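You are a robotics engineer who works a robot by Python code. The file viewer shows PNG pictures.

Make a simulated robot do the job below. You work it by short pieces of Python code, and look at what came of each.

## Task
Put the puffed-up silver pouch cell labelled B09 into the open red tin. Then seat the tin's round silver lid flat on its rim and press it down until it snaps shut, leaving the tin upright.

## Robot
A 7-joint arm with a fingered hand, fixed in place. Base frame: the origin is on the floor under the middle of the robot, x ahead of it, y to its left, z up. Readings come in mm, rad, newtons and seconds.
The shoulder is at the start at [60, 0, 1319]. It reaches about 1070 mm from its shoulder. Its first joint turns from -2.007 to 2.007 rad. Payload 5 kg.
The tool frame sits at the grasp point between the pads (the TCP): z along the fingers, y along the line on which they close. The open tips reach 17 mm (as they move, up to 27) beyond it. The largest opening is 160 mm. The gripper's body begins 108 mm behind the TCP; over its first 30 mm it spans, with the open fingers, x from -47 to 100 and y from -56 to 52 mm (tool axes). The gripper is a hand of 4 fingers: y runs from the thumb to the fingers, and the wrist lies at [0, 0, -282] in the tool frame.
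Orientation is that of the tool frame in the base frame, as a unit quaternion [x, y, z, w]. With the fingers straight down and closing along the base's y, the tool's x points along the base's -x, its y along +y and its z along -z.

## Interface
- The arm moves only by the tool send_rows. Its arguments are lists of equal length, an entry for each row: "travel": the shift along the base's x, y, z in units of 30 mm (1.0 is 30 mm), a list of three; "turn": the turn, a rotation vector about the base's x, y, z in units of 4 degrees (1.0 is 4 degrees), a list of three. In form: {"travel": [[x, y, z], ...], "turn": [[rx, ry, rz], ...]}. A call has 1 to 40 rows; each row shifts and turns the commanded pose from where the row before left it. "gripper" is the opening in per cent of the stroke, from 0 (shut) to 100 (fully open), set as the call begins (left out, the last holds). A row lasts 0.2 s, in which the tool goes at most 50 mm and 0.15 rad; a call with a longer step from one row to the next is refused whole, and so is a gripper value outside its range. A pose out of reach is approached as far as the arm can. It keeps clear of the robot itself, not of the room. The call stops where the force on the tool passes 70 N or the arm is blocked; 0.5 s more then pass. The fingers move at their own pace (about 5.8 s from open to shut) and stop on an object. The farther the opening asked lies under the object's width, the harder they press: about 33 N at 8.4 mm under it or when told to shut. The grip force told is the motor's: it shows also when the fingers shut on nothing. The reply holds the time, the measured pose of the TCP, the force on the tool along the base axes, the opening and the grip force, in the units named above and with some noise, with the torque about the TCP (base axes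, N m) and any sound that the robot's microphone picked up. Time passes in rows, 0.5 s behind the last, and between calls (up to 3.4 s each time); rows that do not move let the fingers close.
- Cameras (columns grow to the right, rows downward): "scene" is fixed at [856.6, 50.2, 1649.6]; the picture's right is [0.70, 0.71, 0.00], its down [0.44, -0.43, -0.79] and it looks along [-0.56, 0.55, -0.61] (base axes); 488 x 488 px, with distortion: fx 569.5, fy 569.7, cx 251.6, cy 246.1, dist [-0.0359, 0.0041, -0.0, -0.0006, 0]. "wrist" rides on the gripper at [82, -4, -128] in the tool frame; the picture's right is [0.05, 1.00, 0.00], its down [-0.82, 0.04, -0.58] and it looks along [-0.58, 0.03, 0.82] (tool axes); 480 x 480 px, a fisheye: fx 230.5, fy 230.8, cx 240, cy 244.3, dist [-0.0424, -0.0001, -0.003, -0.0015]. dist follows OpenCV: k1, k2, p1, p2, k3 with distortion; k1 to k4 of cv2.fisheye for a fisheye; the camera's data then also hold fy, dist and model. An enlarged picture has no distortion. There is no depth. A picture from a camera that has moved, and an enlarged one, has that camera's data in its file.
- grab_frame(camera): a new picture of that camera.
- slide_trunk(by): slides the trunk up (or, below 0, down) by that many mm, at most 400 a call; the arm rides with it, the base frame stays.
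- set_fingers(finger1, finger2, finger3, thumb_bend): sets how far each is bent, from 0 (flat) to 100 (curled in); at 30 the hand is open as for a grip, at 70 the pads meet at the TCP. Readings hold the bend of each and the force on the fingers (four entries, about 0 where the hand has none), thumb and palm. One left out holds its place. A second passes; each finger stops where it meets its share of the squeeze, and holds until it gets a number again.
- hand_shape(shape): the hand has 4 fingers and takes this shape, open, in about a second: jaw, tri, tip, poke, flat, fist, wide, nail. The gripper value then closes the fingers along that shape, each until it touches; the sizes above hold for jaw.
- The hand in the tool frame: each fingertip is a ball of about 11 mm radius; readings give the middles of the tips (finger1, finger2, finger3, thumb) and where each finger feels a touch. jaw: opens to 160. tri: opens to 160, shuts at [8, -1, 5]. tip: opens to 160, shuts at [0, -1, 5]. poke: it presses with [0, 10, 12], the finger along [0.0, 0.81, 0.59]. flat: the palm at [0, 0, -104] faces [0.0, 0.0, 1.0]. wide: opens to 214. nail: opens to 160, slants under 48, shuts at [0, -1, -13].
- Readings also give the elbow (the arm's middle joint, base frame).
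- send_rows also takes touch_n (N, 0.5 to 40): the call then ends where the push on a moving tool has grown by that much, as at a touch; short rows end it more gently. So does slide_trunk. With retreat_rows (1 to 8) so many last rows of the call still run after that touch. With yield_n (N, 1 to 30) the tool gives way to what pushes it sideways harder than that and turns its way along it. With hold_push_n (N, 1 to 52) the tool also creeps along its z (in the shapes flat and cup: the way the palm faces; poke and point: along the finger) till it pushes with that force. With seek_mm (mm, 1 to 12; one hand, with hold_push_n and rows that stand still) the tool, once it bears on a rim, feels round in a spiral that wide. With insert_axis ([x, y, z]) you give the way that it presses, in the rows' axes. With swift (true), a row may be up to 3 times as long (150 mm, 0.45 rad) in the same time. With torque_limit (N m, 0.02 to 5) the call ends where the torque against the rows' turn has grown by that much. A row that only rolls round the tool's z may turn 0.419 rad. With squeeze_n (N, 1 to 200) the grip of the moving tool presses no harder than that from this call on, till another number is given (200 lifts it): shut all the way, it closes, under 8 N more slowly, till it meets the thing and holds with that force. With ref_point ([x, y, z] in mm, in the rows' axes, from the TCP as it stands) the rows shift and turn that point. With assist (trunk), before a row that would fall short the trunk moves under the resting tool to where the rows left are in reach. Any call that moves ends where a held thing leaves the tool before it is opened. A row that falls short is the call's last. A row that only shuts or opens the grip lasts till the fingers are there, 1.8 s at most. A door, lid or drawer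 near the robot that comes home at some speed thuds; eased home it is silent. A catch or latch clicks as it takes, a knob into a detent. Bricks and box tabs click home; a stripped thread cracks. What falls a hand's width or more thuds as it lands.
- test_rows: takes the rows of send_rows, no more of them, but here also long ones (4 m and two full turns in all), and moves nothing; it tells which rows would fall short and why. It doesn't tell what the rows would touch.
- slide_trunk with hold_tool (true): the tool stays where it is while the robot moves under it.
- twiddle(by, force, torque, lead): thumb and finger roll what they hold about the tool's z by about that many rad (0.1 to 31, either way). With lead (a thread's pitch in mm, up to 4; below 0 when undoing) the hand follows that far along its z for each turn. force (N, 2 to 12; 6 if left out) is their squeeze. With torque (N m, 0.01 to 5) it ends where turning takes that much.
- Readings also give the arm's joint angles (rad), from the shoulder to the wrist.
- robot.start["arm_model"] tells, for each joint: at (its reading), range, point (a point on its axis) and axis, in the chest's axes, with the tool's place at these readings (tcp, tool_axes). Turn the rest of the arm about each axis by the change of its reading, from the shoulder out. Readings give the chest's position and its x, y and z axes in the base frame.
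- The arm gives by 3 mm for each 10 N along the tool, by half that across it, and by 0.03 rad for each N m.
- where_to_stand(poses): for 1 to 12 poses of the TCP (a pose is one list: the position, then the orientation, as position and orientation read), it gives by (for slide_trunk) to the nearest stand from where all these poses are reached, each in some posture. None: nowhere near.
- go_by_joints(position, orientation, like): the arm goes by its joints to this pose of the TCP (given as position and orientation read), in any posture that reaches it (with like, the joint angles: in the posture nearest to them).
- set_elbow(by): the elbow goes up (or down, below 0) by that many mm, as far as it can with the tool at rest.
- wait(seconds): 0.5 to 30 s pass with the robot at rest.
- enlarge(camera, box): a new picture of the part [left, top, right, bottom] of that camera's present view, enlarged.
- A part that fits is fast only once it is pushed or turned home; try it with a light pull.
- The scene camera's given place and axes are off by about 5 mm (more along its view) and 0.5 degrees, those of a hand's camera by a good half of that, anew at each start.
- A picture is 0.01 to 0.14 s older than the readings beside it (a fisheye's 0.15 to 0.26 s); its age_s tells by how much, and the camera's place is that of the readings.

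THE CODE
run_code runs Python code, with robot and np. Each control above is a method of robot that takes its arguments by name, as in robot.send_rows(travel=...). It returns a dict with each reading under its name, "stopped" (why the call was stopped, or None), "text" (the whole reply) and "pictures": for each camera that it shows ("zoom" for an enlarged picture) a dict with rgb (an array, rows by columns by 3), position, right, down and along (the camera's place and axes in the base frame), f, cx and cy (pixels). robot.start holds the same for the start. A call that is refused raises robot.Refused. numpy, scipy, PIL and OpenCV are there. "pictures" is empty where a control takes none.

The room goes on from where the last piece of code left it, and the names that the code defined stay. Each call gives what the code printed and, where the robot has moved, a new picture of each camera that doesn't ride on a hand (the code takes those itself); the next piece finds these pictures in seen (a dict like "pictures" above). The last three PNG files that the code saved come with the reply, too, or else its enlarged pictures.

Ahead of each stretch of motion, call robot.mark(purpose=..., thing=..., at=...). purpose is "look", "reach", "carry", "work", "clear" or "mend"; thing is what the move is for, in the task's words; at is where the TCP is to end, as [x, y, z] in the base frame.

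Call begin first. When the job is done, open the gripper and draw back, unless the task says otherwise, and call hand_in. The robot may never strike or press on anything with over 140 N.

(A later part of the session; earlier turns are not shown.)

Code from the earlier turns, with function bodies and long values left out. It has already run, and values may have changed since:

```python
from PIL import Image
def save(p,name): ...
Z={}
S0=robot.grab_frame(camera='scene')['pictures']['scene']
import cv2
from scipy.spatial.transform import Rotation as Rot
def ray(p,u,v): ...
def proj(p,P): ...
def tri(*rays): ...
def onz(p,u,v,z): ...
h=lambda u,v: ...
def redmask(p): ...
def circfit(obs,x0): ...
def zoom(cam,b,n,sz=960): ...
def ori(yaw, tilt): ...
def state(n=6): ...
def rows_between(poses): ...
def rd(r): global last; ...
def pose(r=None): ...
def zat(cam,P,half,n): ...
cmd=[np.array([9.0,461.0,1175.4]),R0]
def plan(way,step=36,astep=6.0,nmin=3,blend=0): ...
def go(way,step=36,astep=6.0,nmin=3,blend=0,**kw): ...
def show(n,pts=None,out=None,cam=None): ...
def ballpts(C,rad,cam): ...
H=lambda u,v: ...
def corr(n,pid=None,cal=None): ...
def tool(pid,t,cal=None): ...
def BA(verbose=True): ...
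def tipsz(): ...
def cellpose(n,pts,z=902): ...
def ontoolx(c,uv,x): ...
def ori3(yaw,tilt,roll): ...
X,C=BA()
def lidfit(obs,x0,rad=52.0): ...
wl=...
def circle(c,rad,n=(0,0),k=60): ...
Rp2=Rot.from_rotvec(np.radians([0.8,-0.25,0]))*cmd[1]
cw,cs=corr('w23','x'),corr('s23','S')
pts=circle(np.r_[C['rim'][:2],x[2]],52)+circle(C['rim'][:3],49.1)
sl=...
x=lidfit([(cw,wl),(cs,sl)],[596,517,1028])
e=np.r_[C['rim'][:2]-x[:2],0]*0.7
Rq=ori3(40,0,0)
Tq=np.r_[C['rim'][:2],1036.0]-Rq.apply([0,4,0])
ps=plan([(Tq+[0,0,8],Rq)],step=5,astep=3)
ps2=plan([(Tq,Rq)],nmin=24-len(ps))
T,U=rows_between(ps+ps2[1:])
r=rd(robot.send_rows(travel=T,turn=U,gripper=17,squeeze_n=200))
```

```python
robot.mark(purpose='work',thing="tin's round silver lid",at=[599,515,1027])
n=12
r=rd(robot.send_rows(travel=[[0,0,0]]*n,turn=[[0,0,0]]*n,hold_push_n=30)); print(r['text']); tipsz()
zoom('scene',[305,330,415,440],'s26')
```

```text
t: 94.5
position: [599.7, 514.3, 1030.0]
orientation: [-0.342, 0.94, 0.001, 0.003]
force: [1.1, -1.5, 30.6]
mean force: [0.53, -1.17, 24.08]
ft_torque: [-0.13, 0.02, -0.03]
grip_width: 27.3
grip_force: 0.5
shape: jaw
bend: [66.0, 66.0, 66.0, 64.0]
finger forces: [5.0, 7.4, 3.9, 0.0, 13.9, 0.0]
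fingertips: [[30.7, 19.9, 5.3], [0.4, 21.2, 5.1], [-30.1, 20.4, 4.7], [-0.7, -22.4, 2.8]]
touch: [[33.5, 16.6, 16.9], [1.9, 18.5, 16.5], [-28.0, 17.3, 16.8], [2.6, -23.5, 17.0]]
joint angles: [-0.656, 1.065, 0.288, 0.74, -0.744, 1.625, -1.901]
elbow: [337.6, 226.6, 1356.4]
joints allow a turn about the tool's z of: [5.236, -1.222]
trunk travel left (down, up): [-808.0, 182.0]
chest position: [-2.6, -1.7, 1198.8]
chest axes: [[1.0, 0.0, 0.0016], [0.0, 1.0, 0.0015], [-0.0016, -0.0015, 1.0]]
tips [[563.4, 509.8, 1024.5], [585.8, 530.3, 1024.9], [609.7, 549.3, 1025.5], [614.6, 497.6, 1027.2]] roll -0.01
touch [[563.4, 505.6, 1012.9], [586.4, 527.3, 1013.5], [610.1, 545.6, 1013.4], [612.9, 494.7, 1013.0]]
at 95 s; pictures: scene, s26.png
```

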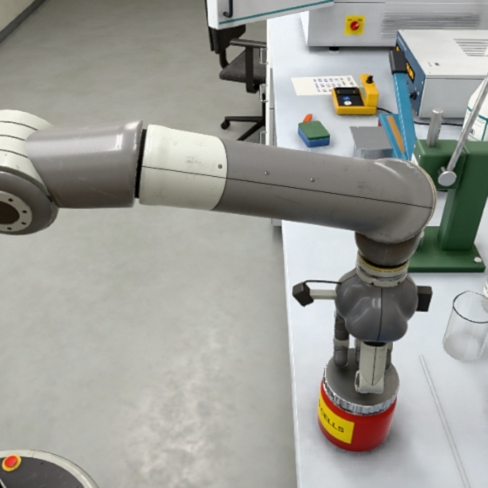

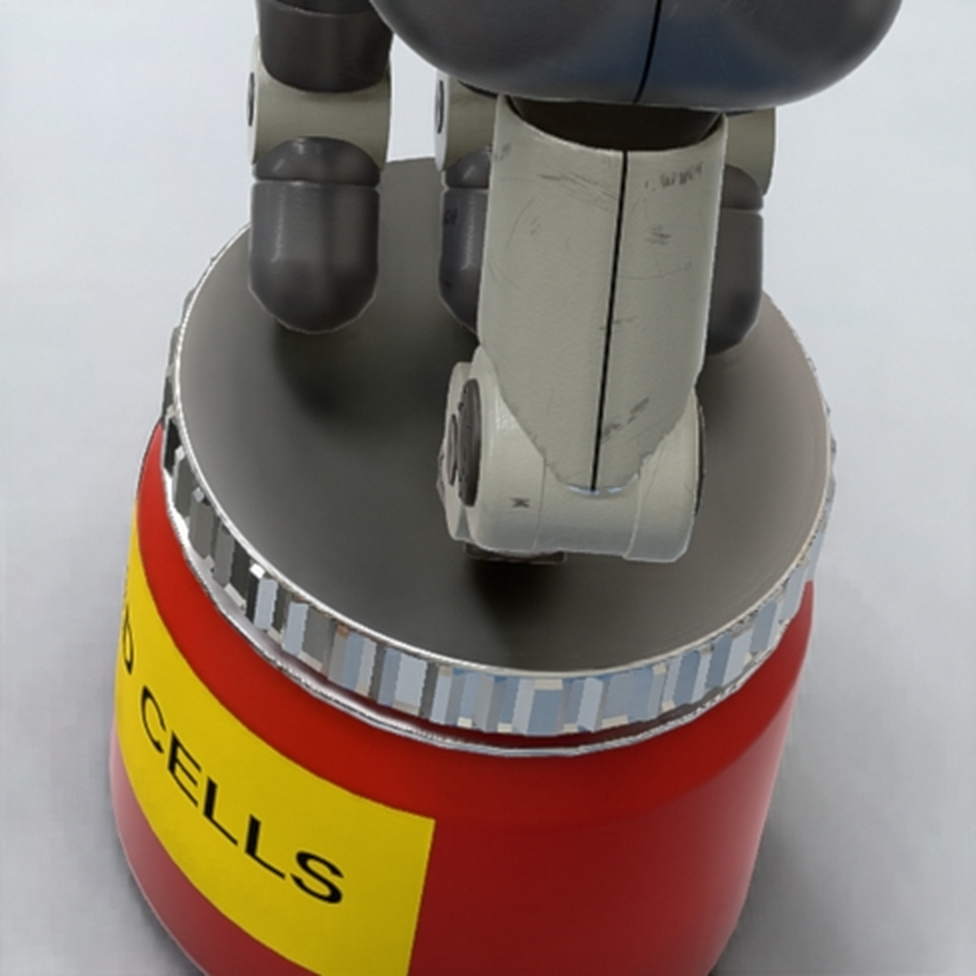

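```python
n=10
r=rd(robot.send_rows(travel=[[0,0,0]]*n,turn=[[0,0,0]]*n,hold_push_n=50)); print(r['text']); print(r.keys()); tipsz()
zoom('scene',[305,330,415,440],'s27')
def shift(a,b,box):
    l,t,rr,bb=[v//2 for v in box]; A=cv2.cvtColor(Z[a]['rgb'],cv2.COLOR_RGB2GRAY).astype(np.float32); B=cv2.cvtColor(Z[b]['rgb'],cv2.COLOR_RGB2GRAY).astype(np.float32)
    W=np.array([[1,0,l],[0,1,t]],np.float32); cc_,W=cv2.findTransformECC(A[t:bb,l:rr],B,W,cv2.MOTION_TRANSLATION,(3,100,1e-6),None,3)
    return ((W[:,2]-[l,t])*2).round(2),round(cc_,3)
for a,b in [('s24','s25'),('s25','s26'),('s26','s27')]: print(a,b,'lid',shift(a,b,(620,620,760,700)),shift(a,b,(220,520,320,620)),'tin',shift(a,b,(240,800,470,930)))
```

```text
t: 96.7
position: [599.4, 514.4, 1029.8]
orientation: [-0.342, 0.94, 0.002, 0.005]
force: [1.4, -1.4, 50.5]
mean force: [1.51, -1.42, 47.08]
ft_torque: [-0.24, 0.17, -0.01]
grip_width: 27.6
grip_force: 1.5
shape: jaw
bend: [66.0, 66.0, 66.0, 63.0]
finger forces: [9.7, 10.5, 6.9, 0.0, 22.7, 0.0]
fingertips: [[30.2, 19.5, 4.0], [-0.1, 19.7, 4.6], [-30.1, 20.4, 4.7], [-0.7, -22.4, 2.8]]
touch: [[33.6, 17.1, 16.7], [4.1, 17.9, 16.9], [-25.9, 17.4, 17.3], [5.0, -24.0, 15.9]]
joint angles: [-0.654, 1.066, 0.29, 0.742, -0.74, 1.614, -1.895]
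elbow: [337.6, 226.6, 1356.4]
joints allow a turn about the tool's z of: [5.236, -1.222]
trunk travel left (down, up): [-808.0, 182.0]
chest position: [-3.5, -1.8, 1198.6]
chest axes: [[1.0, 0.0, 0.0027], [0.0, 1.0, 0.0025], [-0.0027, -0.0025, 1.0]]
dict_keys(['stopped', 'text', 't', 'position', 'orientation', 'force', 'mean force', 'ft_torque', 'grip_width', 'grip_force', 'shape', 'bend', 'finger forces', 'fingertips', 'touch', 'joint angles', 'elbow', "joints allow a turn about the tool's z of", 'trunk travel left (down, up)', 'chest position', 'chest axes', 'pictures'])
tips [[563.8, 510.0, 1025.5], [586.9, 529.6, 1025.2], [609.4, 549.4, 1025.4], [614.4, 497.7, 1027.0]] roll 0.02
touch [[562.8, 506.0, 1012.7], [584.9, 525.6, 1012.9], [608.2, 544.5, 1012.8], [611.1, 492.9, 1013.8]]
s24 s25 lid (array([2.99, 0.75]), 0.898) (array([4.47, 2.74]), 0.979) tin (array([-0.04, -0.04]), 0.992)
s25 s26 lid (array([-0.29,  0.09]), 0.995) (array([-0.27,  0.58]), 0.991) tin (array([0.03, 0.02]), 1.0)
s26 s27 lid (array([-0.57, -0.27]), 0.991) (array([-0.75, -0.25]), 0.993) tin (array([-0.32, -0.27]), 1.0)
at 97 s; pictures: scene, s27.png
```

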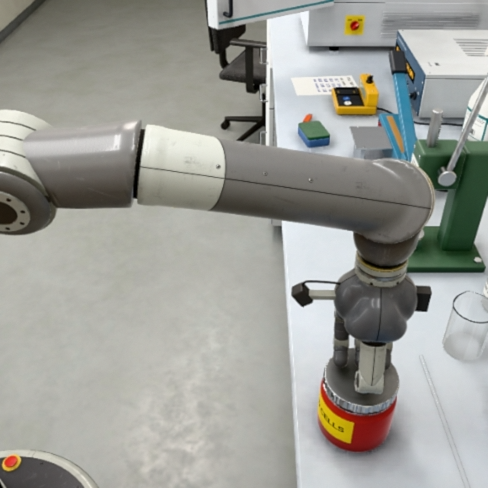

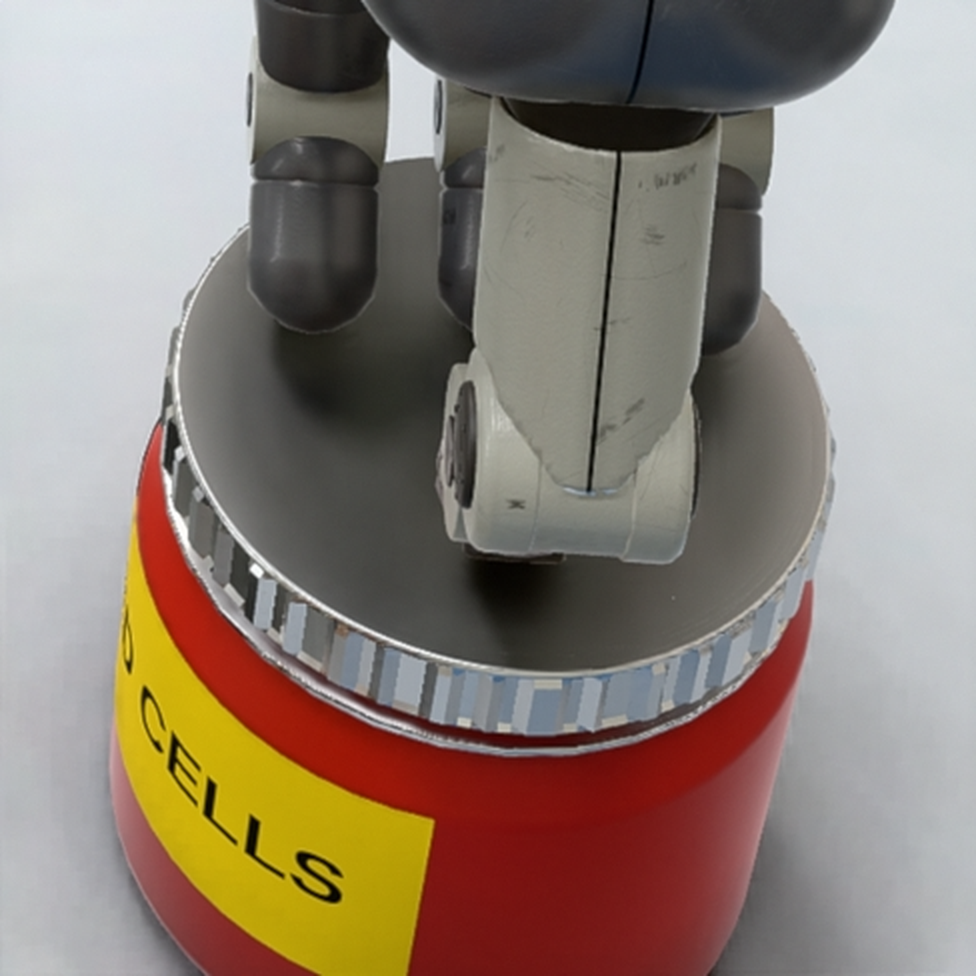

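```python
robot.mark(purpose='work',thing="tin's round silver lid",at=[596,518,1013])
dz=[5,8,6]
r=rd(robot.send_rows(travel=[[0,0,d/30] for d in dz],turn=[[0,0,0]]*len(dz))); print(r['text'])
if abs(r['force'][2])<3:
    cmd[0]=pose()[0]; cmd[1]=Rq
    Tg=np.r_[C['rim'][:2],1013.5]+Rq.apply([0,1.0,0])
    hz=max(cmd[0][2],1036)
    ps=plan([(np.r_[Tg[:2],hz],Rq)],nmin=17); cmd[0]=ps[-1][0]
    ps2=plan([(Tg,Rq)],step=5); T,U=rows_between(ps+ps2[1:])
    r=rd(robot.send_rows(travel=T,turn=U,gripper=75,touch_n=4)); print(r['text']); tipsz(); cmd[0]=Tg
zoom('wrist',[130,125,350,345],'w28');zoom('scene',[300,335,420,455],'s28')
```

```text
t: 97.6
position: [599.7, 514.7, 1030.3]
orientation: [-0.341, 0.94, 0.001, 0.001]
force: [0.6, -0.8, 17.2]
ft_torque: [-0.02, 0.01, 0.0]
grip_width: 26.1
grip_force: 0.7
shape: jaw
bend: [66.0, 66.0, 66.0, 64.0]
finger forces: [2.7, 4.2, 3.1, 0.0, 6.8, 0.1]
fingertips: [[30.1, 20.1, 5.7], [-0.1, 19.7, 4.6], [-30.1, 20.4, 4.7], [-0.7, -22.4, 2.8]]
touch: [[32.2, 17.0, 15.8], [1.6, 17.9, 17.1], [-27.6, 17.8, 16.9], [2.2, -24.0, 17.2]]
joint angles: [-0.656, 1.061, 0.286, 0.742, -0.74, 1.627, -1.899]
elbow: [334.2, 224.9, 1350.4]
joints allow a turn about the tool's z of: [5.236, -1.222]
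trunk travel left (down, up): [-808.0, 182.0]
chest position: [0.7, -1.0, 1198.9]
chest axes: [[1.0, 0.0, 0.0008], [0.0, 1.0, 0.0008], [-0.0008, -0.0008, 1.0]]
at 98 s; pictures: scene, w28.png, s28.png
```

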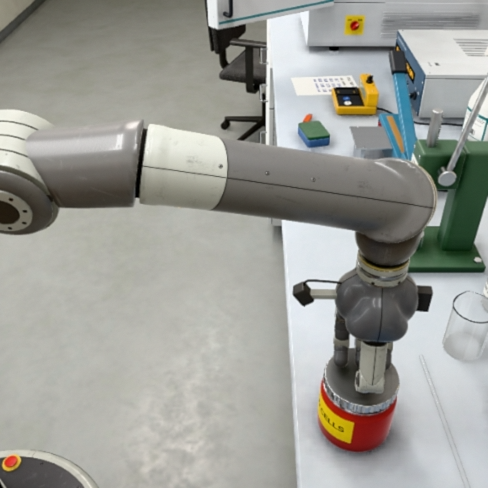

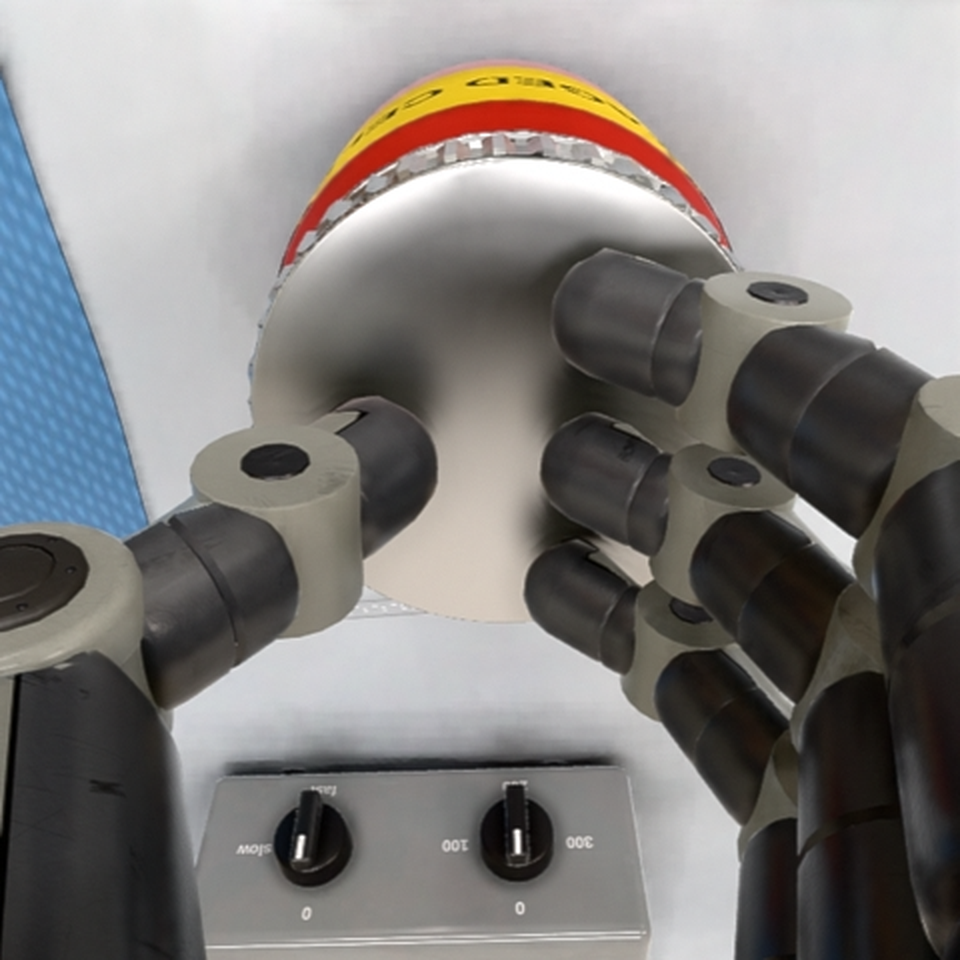

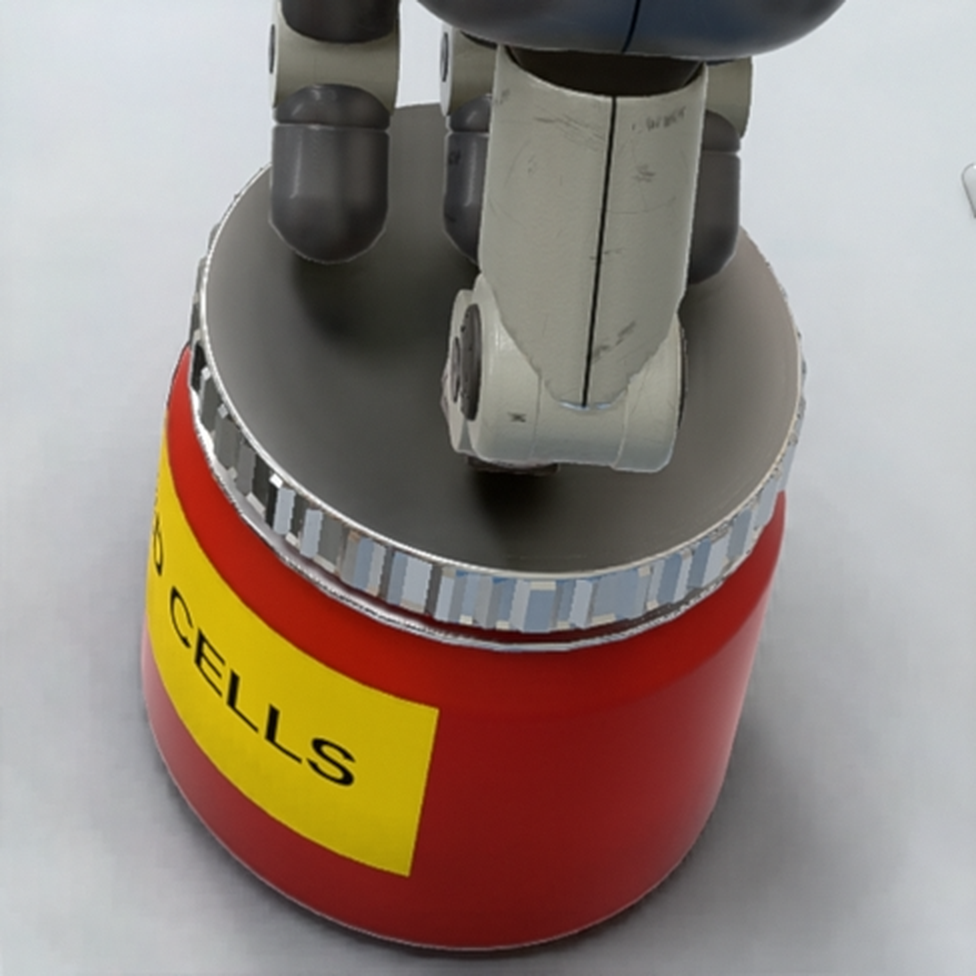

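```python
dz=[7,7,4]
r=rd(robot.send_rows(travel=[[0,0,d/30] for d in dz],turn=[[0,0,0]]*len(dz))); print(r['position'],r['force'],r['finger forces'])
if max(r['finger forces'])<1:
    cmd[0]=pose()[0]; cmd[1]=Rq
    Tg=np.r_[C['rim'][:2],1013.5]+Rq.apply([0,1.0,0])
    hz=max(cmd[0][2],1037)
    ps=plan([(np.r_[Tg[:2],hz],Rq)],nmin=17); cmd[0]=ps[-1][0]
    ps2=plan([(Tg,Rq)],step=5); T,U=rows_between(ps+ps2[1:])
    r=rd(robot.send_rows(travel=T,turn=U,gripper=75,touch_n=4)); print(r['text']); tipsz(); cmd[0]=Tg
zoom('wrist',[130,125,350,345],'w28');zoom('scene',[300,335,420,455],'s28')
```

```text
[600.7, 515.4, 1036.5] [-1.3, -0.6, 0.3] [0.1, 0.0, 0.0, 0.1, 0.0, 0.0]
t: 105.0
position: [593.8, 518.9, 1014.3]
orientation: [-0.34, 0.94, -0.001, -0.001]
force: [0.2, -0.5, 0.2]
ft_torque: [-0.02, 0.0, 0.04]
grip_width: 119.6
grip_force: 0.1
shape: jaw
bend: [40.0, 40.0, 40.0, 40.0]
finger forces: [0.0, 0.1, 0.0, 0.1, 0.1, 0.0]
fingertips: [[29.4, 70.5, 7.0], [0.6, 70.2, 6.7], [-30.2, 70.9, 6.2], [0.1, -73.6, 3.9]]
joint angles: [-0.66, 1.061, 0.29, 0.78, -0.73, 1.585, -1.868]
elbow: [336.7, 231.1, 1352.2]
joints allow a turn about the tool's z of: [5.236, -1.222]
trunk travel left (down, up): [-808.0, 182.0]
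chest position: [-0.8, 0.7, 1198.4]
chest axes: [[1.0, 0.0, 0.0], [0.0, 1.0, -0.0002], [0.0, 0.0002, 1.0]]
tips [[526.1, 554.3, 1007.3], [548.4, 572.5, 1007.5], [571.6, 592.7, 1007.9], [640.8, 462.3, 1010.5]] roll -0.07
at 105 s; pictures: scene, w28.png, s28.png
```

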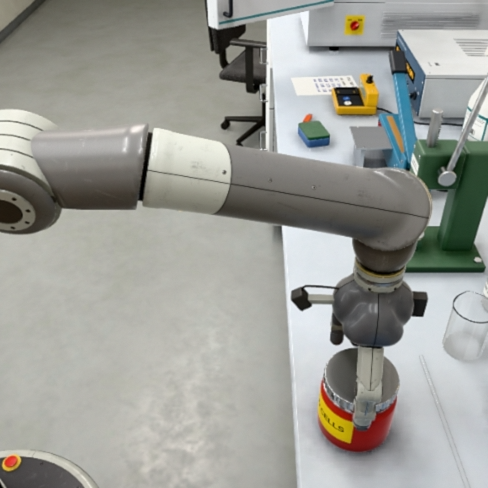

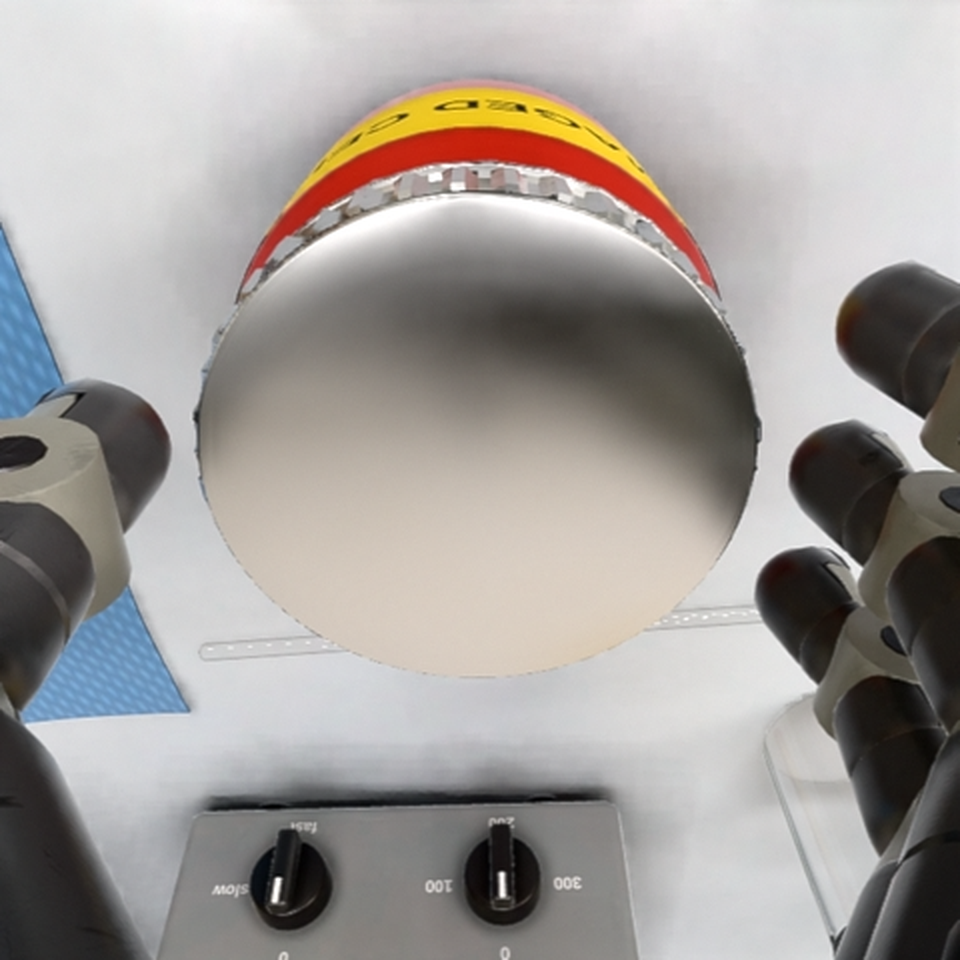

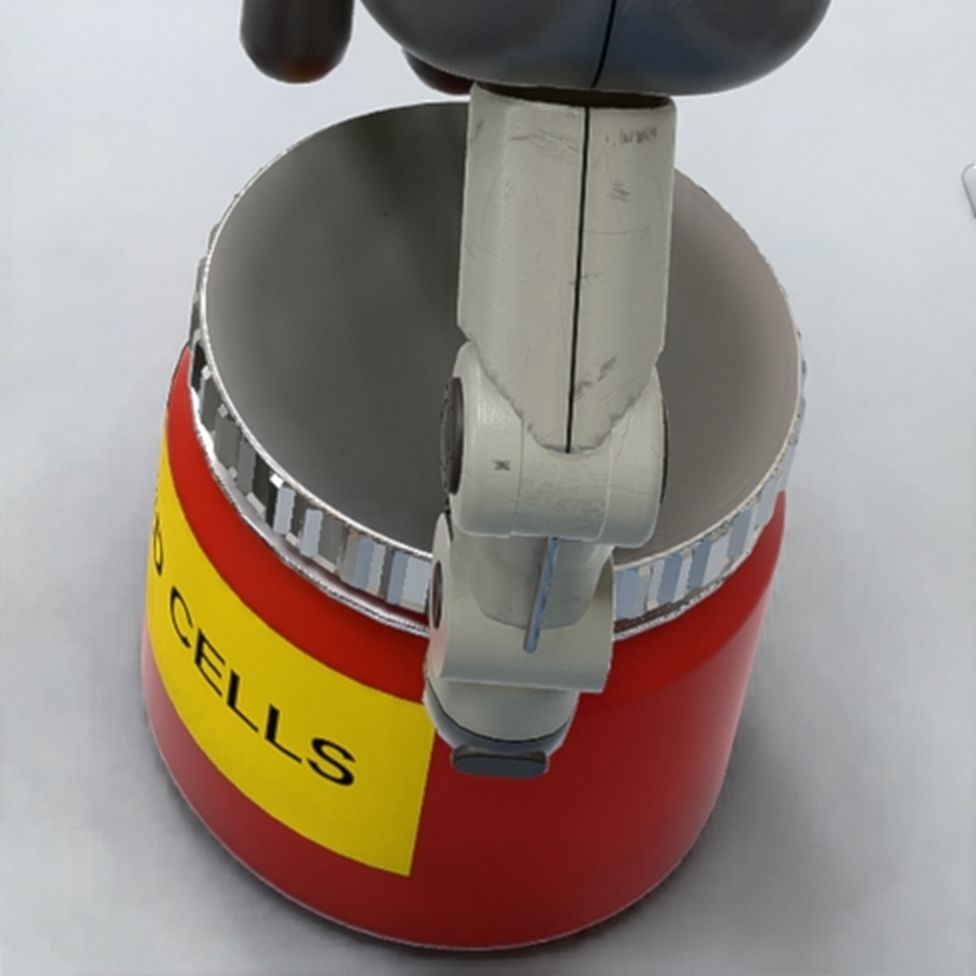

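```python
r=rd(robot.send_rows(travel=[[0,0,-1/30]]+[[0,0,0]]*8,turn=[[0,0,0]]*9,gripper=0,squeeze_n=9)); print(r['text']); tipsz()
zoom('scene',[300,335,420,455],'s29')
r=rd(robot.send_rows(travel=[[0,0,1.5/30]]*4+[[0,0,0]]*3,turn=[[0,0,0]]*7)); print(r['text']); tipsz()
zoom('scene',[300,335,420,455],'s30')
for a,b in [('s28','s29'),('s29','s30')]: print(a,b,'lid',shift(a,b,(640,520,740,590)),shift(a,b,(250,460,400,560)),'tin',shift(a,b,(200,640,400,820)))
```

```text
t: 108.7
position: [593.9, 518.8, 1014.2]
orientation: [-0.34, 0.94, -0.001, -0.001]
force: [0.2, 0.2, 0.0]
mean force: [0.33, -0.31, 0.01]
ft_torque: [0.02, 0.04, -0.02]
grip_width: 91.0
grip_force: 9.3
shape: jaw
bend: [50.0, 45.0, 49.0, 46.0]
finger forces: [3.8, 2.8, 3.4, 0.1, 10.9, 0.0]
fingertips: [[30.3, 50.4, 5.5], [0.1, 59.8, 6.9], [-30.2, 53.9, 6.2], [-0.8, -63.1, 3.9]]
touch: [[25.5, 42.4, 6.0], [-1.5, 51.1, 5.9], [-25.0, 46.8, 6.0], [-2.3, -53.9, 3.2]]
joint angles: [-0.66, 1.065, 0.29, 0.777, -0.73, 1.585, -1.869]
elbow: [332.8, 226.3, 1353.9]
joints allow a turn about the tool's z of: [5.236, -1.222]
trunk travel left (down, up): [-808.0, 182.0]
chest position: [-0.7, 0.8, 1198.4]
chest axes: [[1.0, 0.0, -0.0001], [0.0, 1.0, -0.0002], [0.0001, 0.0002, 1.0]]
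tips [[538.4, 538.1, 1008.7], [555.6, 564.7, 1007.2], [582.6, 579.5, 1007.9], [634.9, 470.8, 1010.4]] roll -0.07
touch [[547.2, 535.1, 1008.2], [562.4, 559.0, 1008.2], [583.2, 570.7, 1008.1], [630.1, 478.8, 1011.1]]
t: 110.2
position: [594.6, 518.3, 1019.6]
orientation: [-0.34, 0.94, -0.001, -0.001]
force: [0.1, 0.2, -2.4]
mean force: [0.02, -0.43, -1.8]
ft_torque: [-0.03, 0.0, -0.02]
grip_width: 91.0
grip_force: 9.5
shape: jaw
bend: [50.0, 45.0, 49.0, 46.0]
finger forces: [3.8, 3.0, 3.4, 0.0, 10.5, 0.1]
fingertips: [[31.4, 50.5, 7.5], [0.1, 59.8, 6.9], [-30.2, 53.9, 6.2], [-0.8, -63.1, 3.9]]
touch: [[24.7, 42.9, 6.1], [-1.1, 51.3, 6.0], [-25.0, 45.9, 5.2], [-3.0, -54.2, 2.5]]
joint angles: [-0.661, 1.059, 0.288, 0.77, -0.731, 1.6, -1.876]
elbow: [334.1, 225.6, 1355.2]
joints allow a turn about the tool's z of: [5.236, -1.222]
trunk travel left (down, up): [-808.0, 182.0]
chest position: [-0.5, 1.0, 1198.4]
chest axes: [[1.0, 0.0, -0.0003], [0.0, 1.0, -0.0004], [0.0003, 0.0004, 1.0]]
tips [[538.2, 537.0, 1012.1], [556.3, 564.2, 1012.6], [583.3, 579.0, 1013.3], [635.6, 470.3, 1015.8]] roll -0.07
touch [[548.2, 535.5, 1013.5], [562.6, 558.4, 1013.5], [584.4, 569.6, 1014.3], [631.6, 478.6, 1017.2]]
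s28 s29 lid (array([ 3.49, -4.34]), 0.96) (array([ 3.28, -2.64]), 0.968) tin (array([ 3.06, -0.46]), 0.989)
s29 s30 lid (array([  5.46, -25.18]), 0.98) (array([  3.31, -24.98]), 0.981) tin (array([  3.08, -22.95]), 0.995)
at 110 s; pictures: scene, s29.png, s30.png
```

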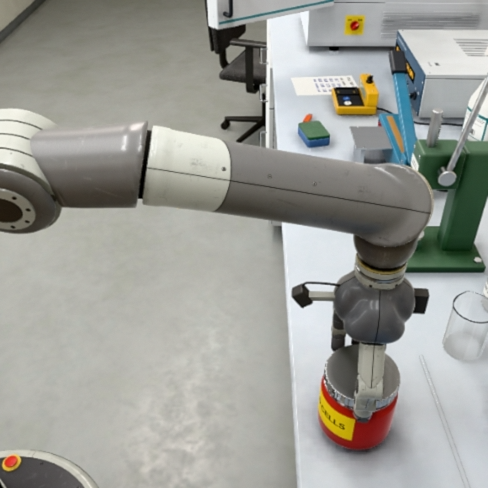

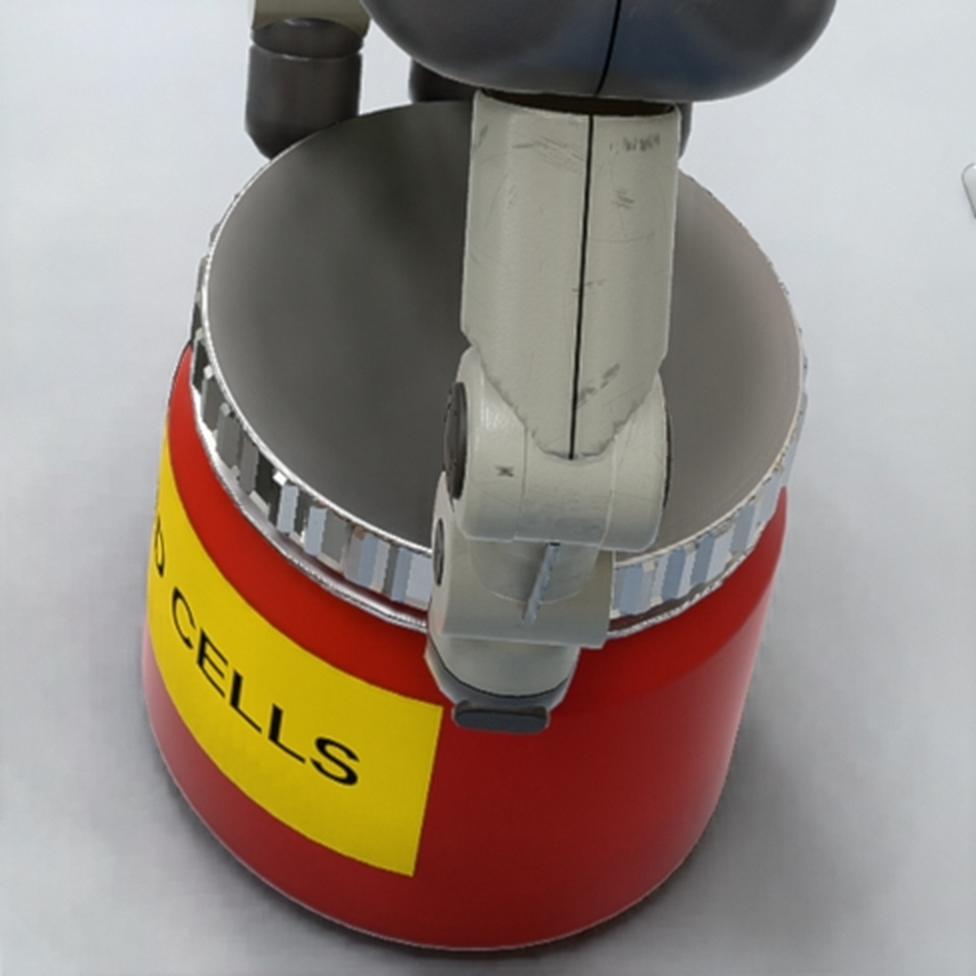

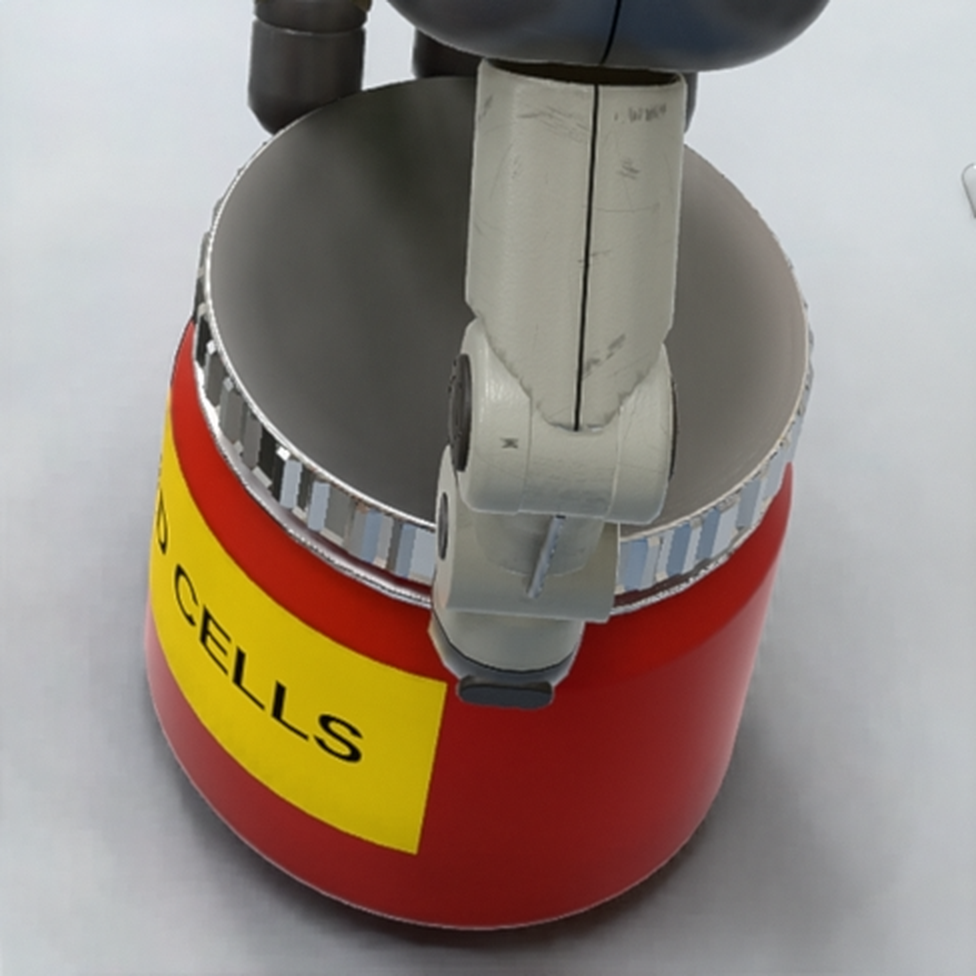

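```python
robot.mark(purpose='carry',thing='red tin',at=[594,519,1013])
r=rd(robot.send_rows(travel=[[0,0,-d/30] for d in [2,2,1.5,1.2]]+[[0,0,0]]*2,turn=[[0,0,0]]*6)); print(r['position'],r['force'],r.get('mean force'))
if r['mean force'][2]>-1.0:
    robot.mark(purpose='clear',thing='red tin',at=[500,450,1130])
    cmd[0]=pose()[0]; cmd[1]=Rq
    ps=plan([(cmd[0]+[0,0,70],Rq),([500,450,1130],Rq)],step=20,blend=25); T,U=rows_between(ps)
    T=[[0,0,0]]*6+T; U=[[0,0,0]]*6+U; print(robot.test_rows(travel=T,turn=U)['text'])
    r=rd(robot.send_rows(travel=T,turn=U,gripper=100)); print(r['text'])
z=zoom('scene',[298,340,418,460],'s31')
print('tin shift px',shift('s18tin','s31',(200,620,400,790)))
S1=robot.grab_frame(camera='scene')['pictures']['scene']
Image.fromarray(np.hstack([S0['rgb'][:,260:],S1['rgb'][:,260:]])).resize((912,976),Image.LANCZOS).save('cmp.png')
```

```text
[595.7, 517.7, 1012.5] [0.0, -0.8, -0.2] [-0.11, -0.37, 0.68]
every row is in reach
fingertips at the last pose, as now bent (base frame): [[444.0, 469.0, 1123.0], [460.0, 496.0, 1124.0], [488.0, 510.0, 1124.0], [539.0, 402.0, 1126.0]]
t: 116.7
position: [498.6, 448.6, 1129.8]
orientation: [-0.341, 0.94, 0.0, 0.0]
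force: [0.6, 0.4, 0.0]
ft_torque: [0.01, 0.01, 0.0]
grip_width: 159.9
grip_force: 0.0
shape: jaw
bend: [30.0, 30.0, 30.0, 29.0]
finger forces: [0.0, 0.1, 0.0, 0.0, 0.0, 0.0]
fingertips: [[30.3, 90.4, 6.3], [-0.1, 90.8, 7.1], [-30.2, 90.7, 6.6], [0.2, -92.6, 4.5]]
joint angles: [-0.578, 0.599, 0.34, 1.321, -0.632, 1.492, -1.773]
elbow: [260.8, 146.2, 1497.8]
joints allow a turn about the tool's z of: [6.283, -1.396]
trunk travel left (down, up): [-808.0, 182.0]
chest position: [-0.8, 0.7, 1198.4]
chest axes: [[1.0, 0.0, 0.0], [0.0, 1.0, -0.0002], [0.0, 0.0002, 1.0]]
tin shift px (array([1.7, 1.2]), 0.989)
at 117 s; pictures: scene, s31.png, cmp.png
```

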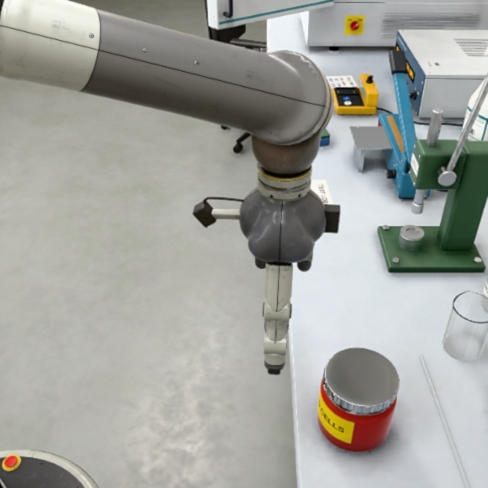

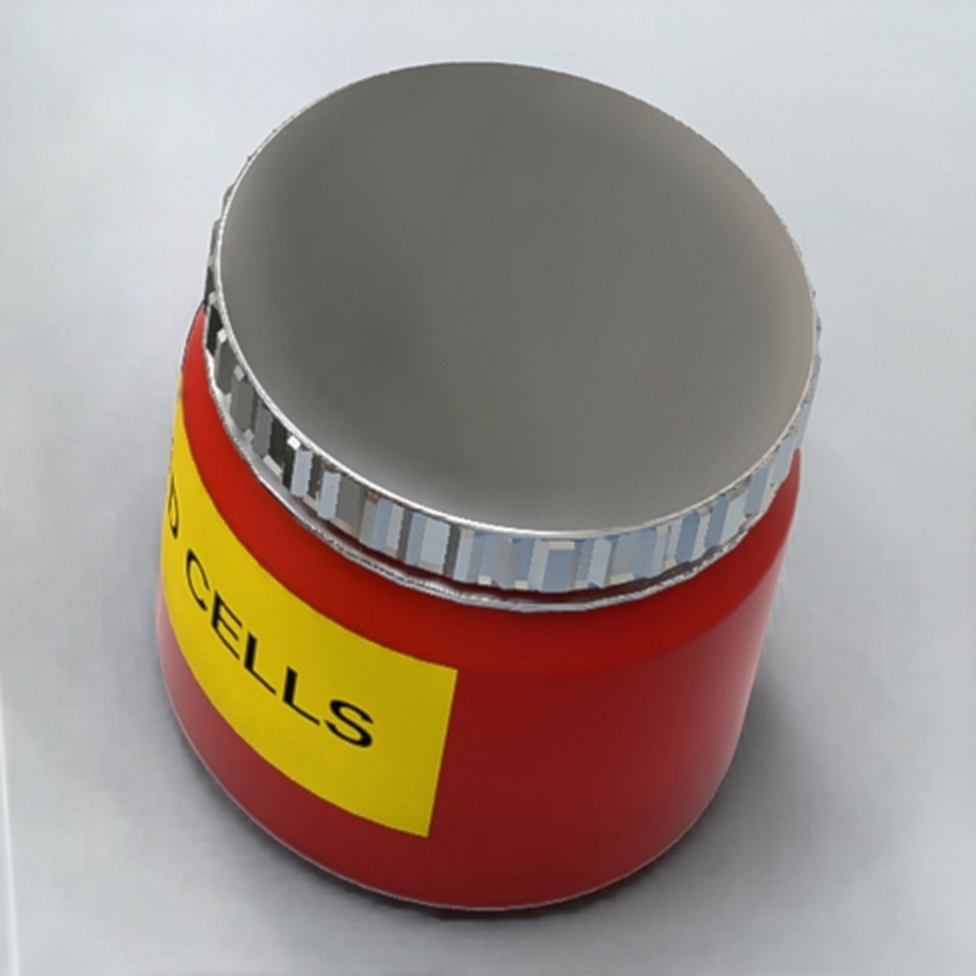

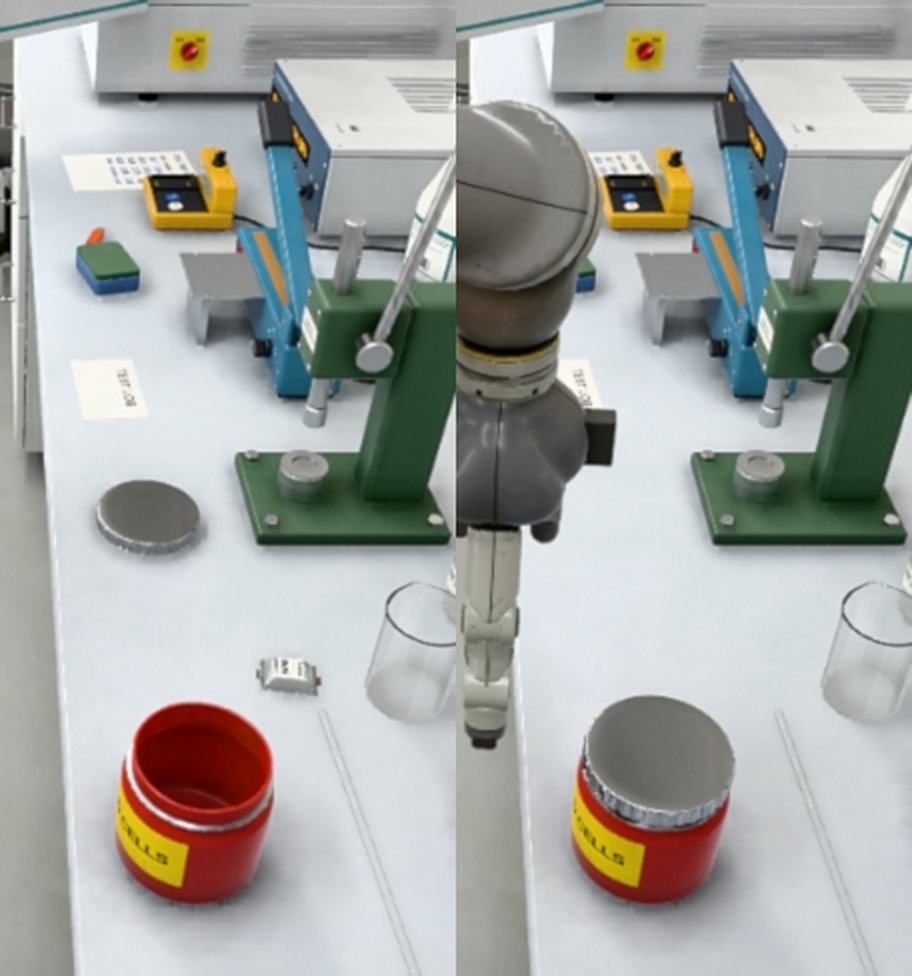

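Request:
hand_in()

```text
Handed in.
```

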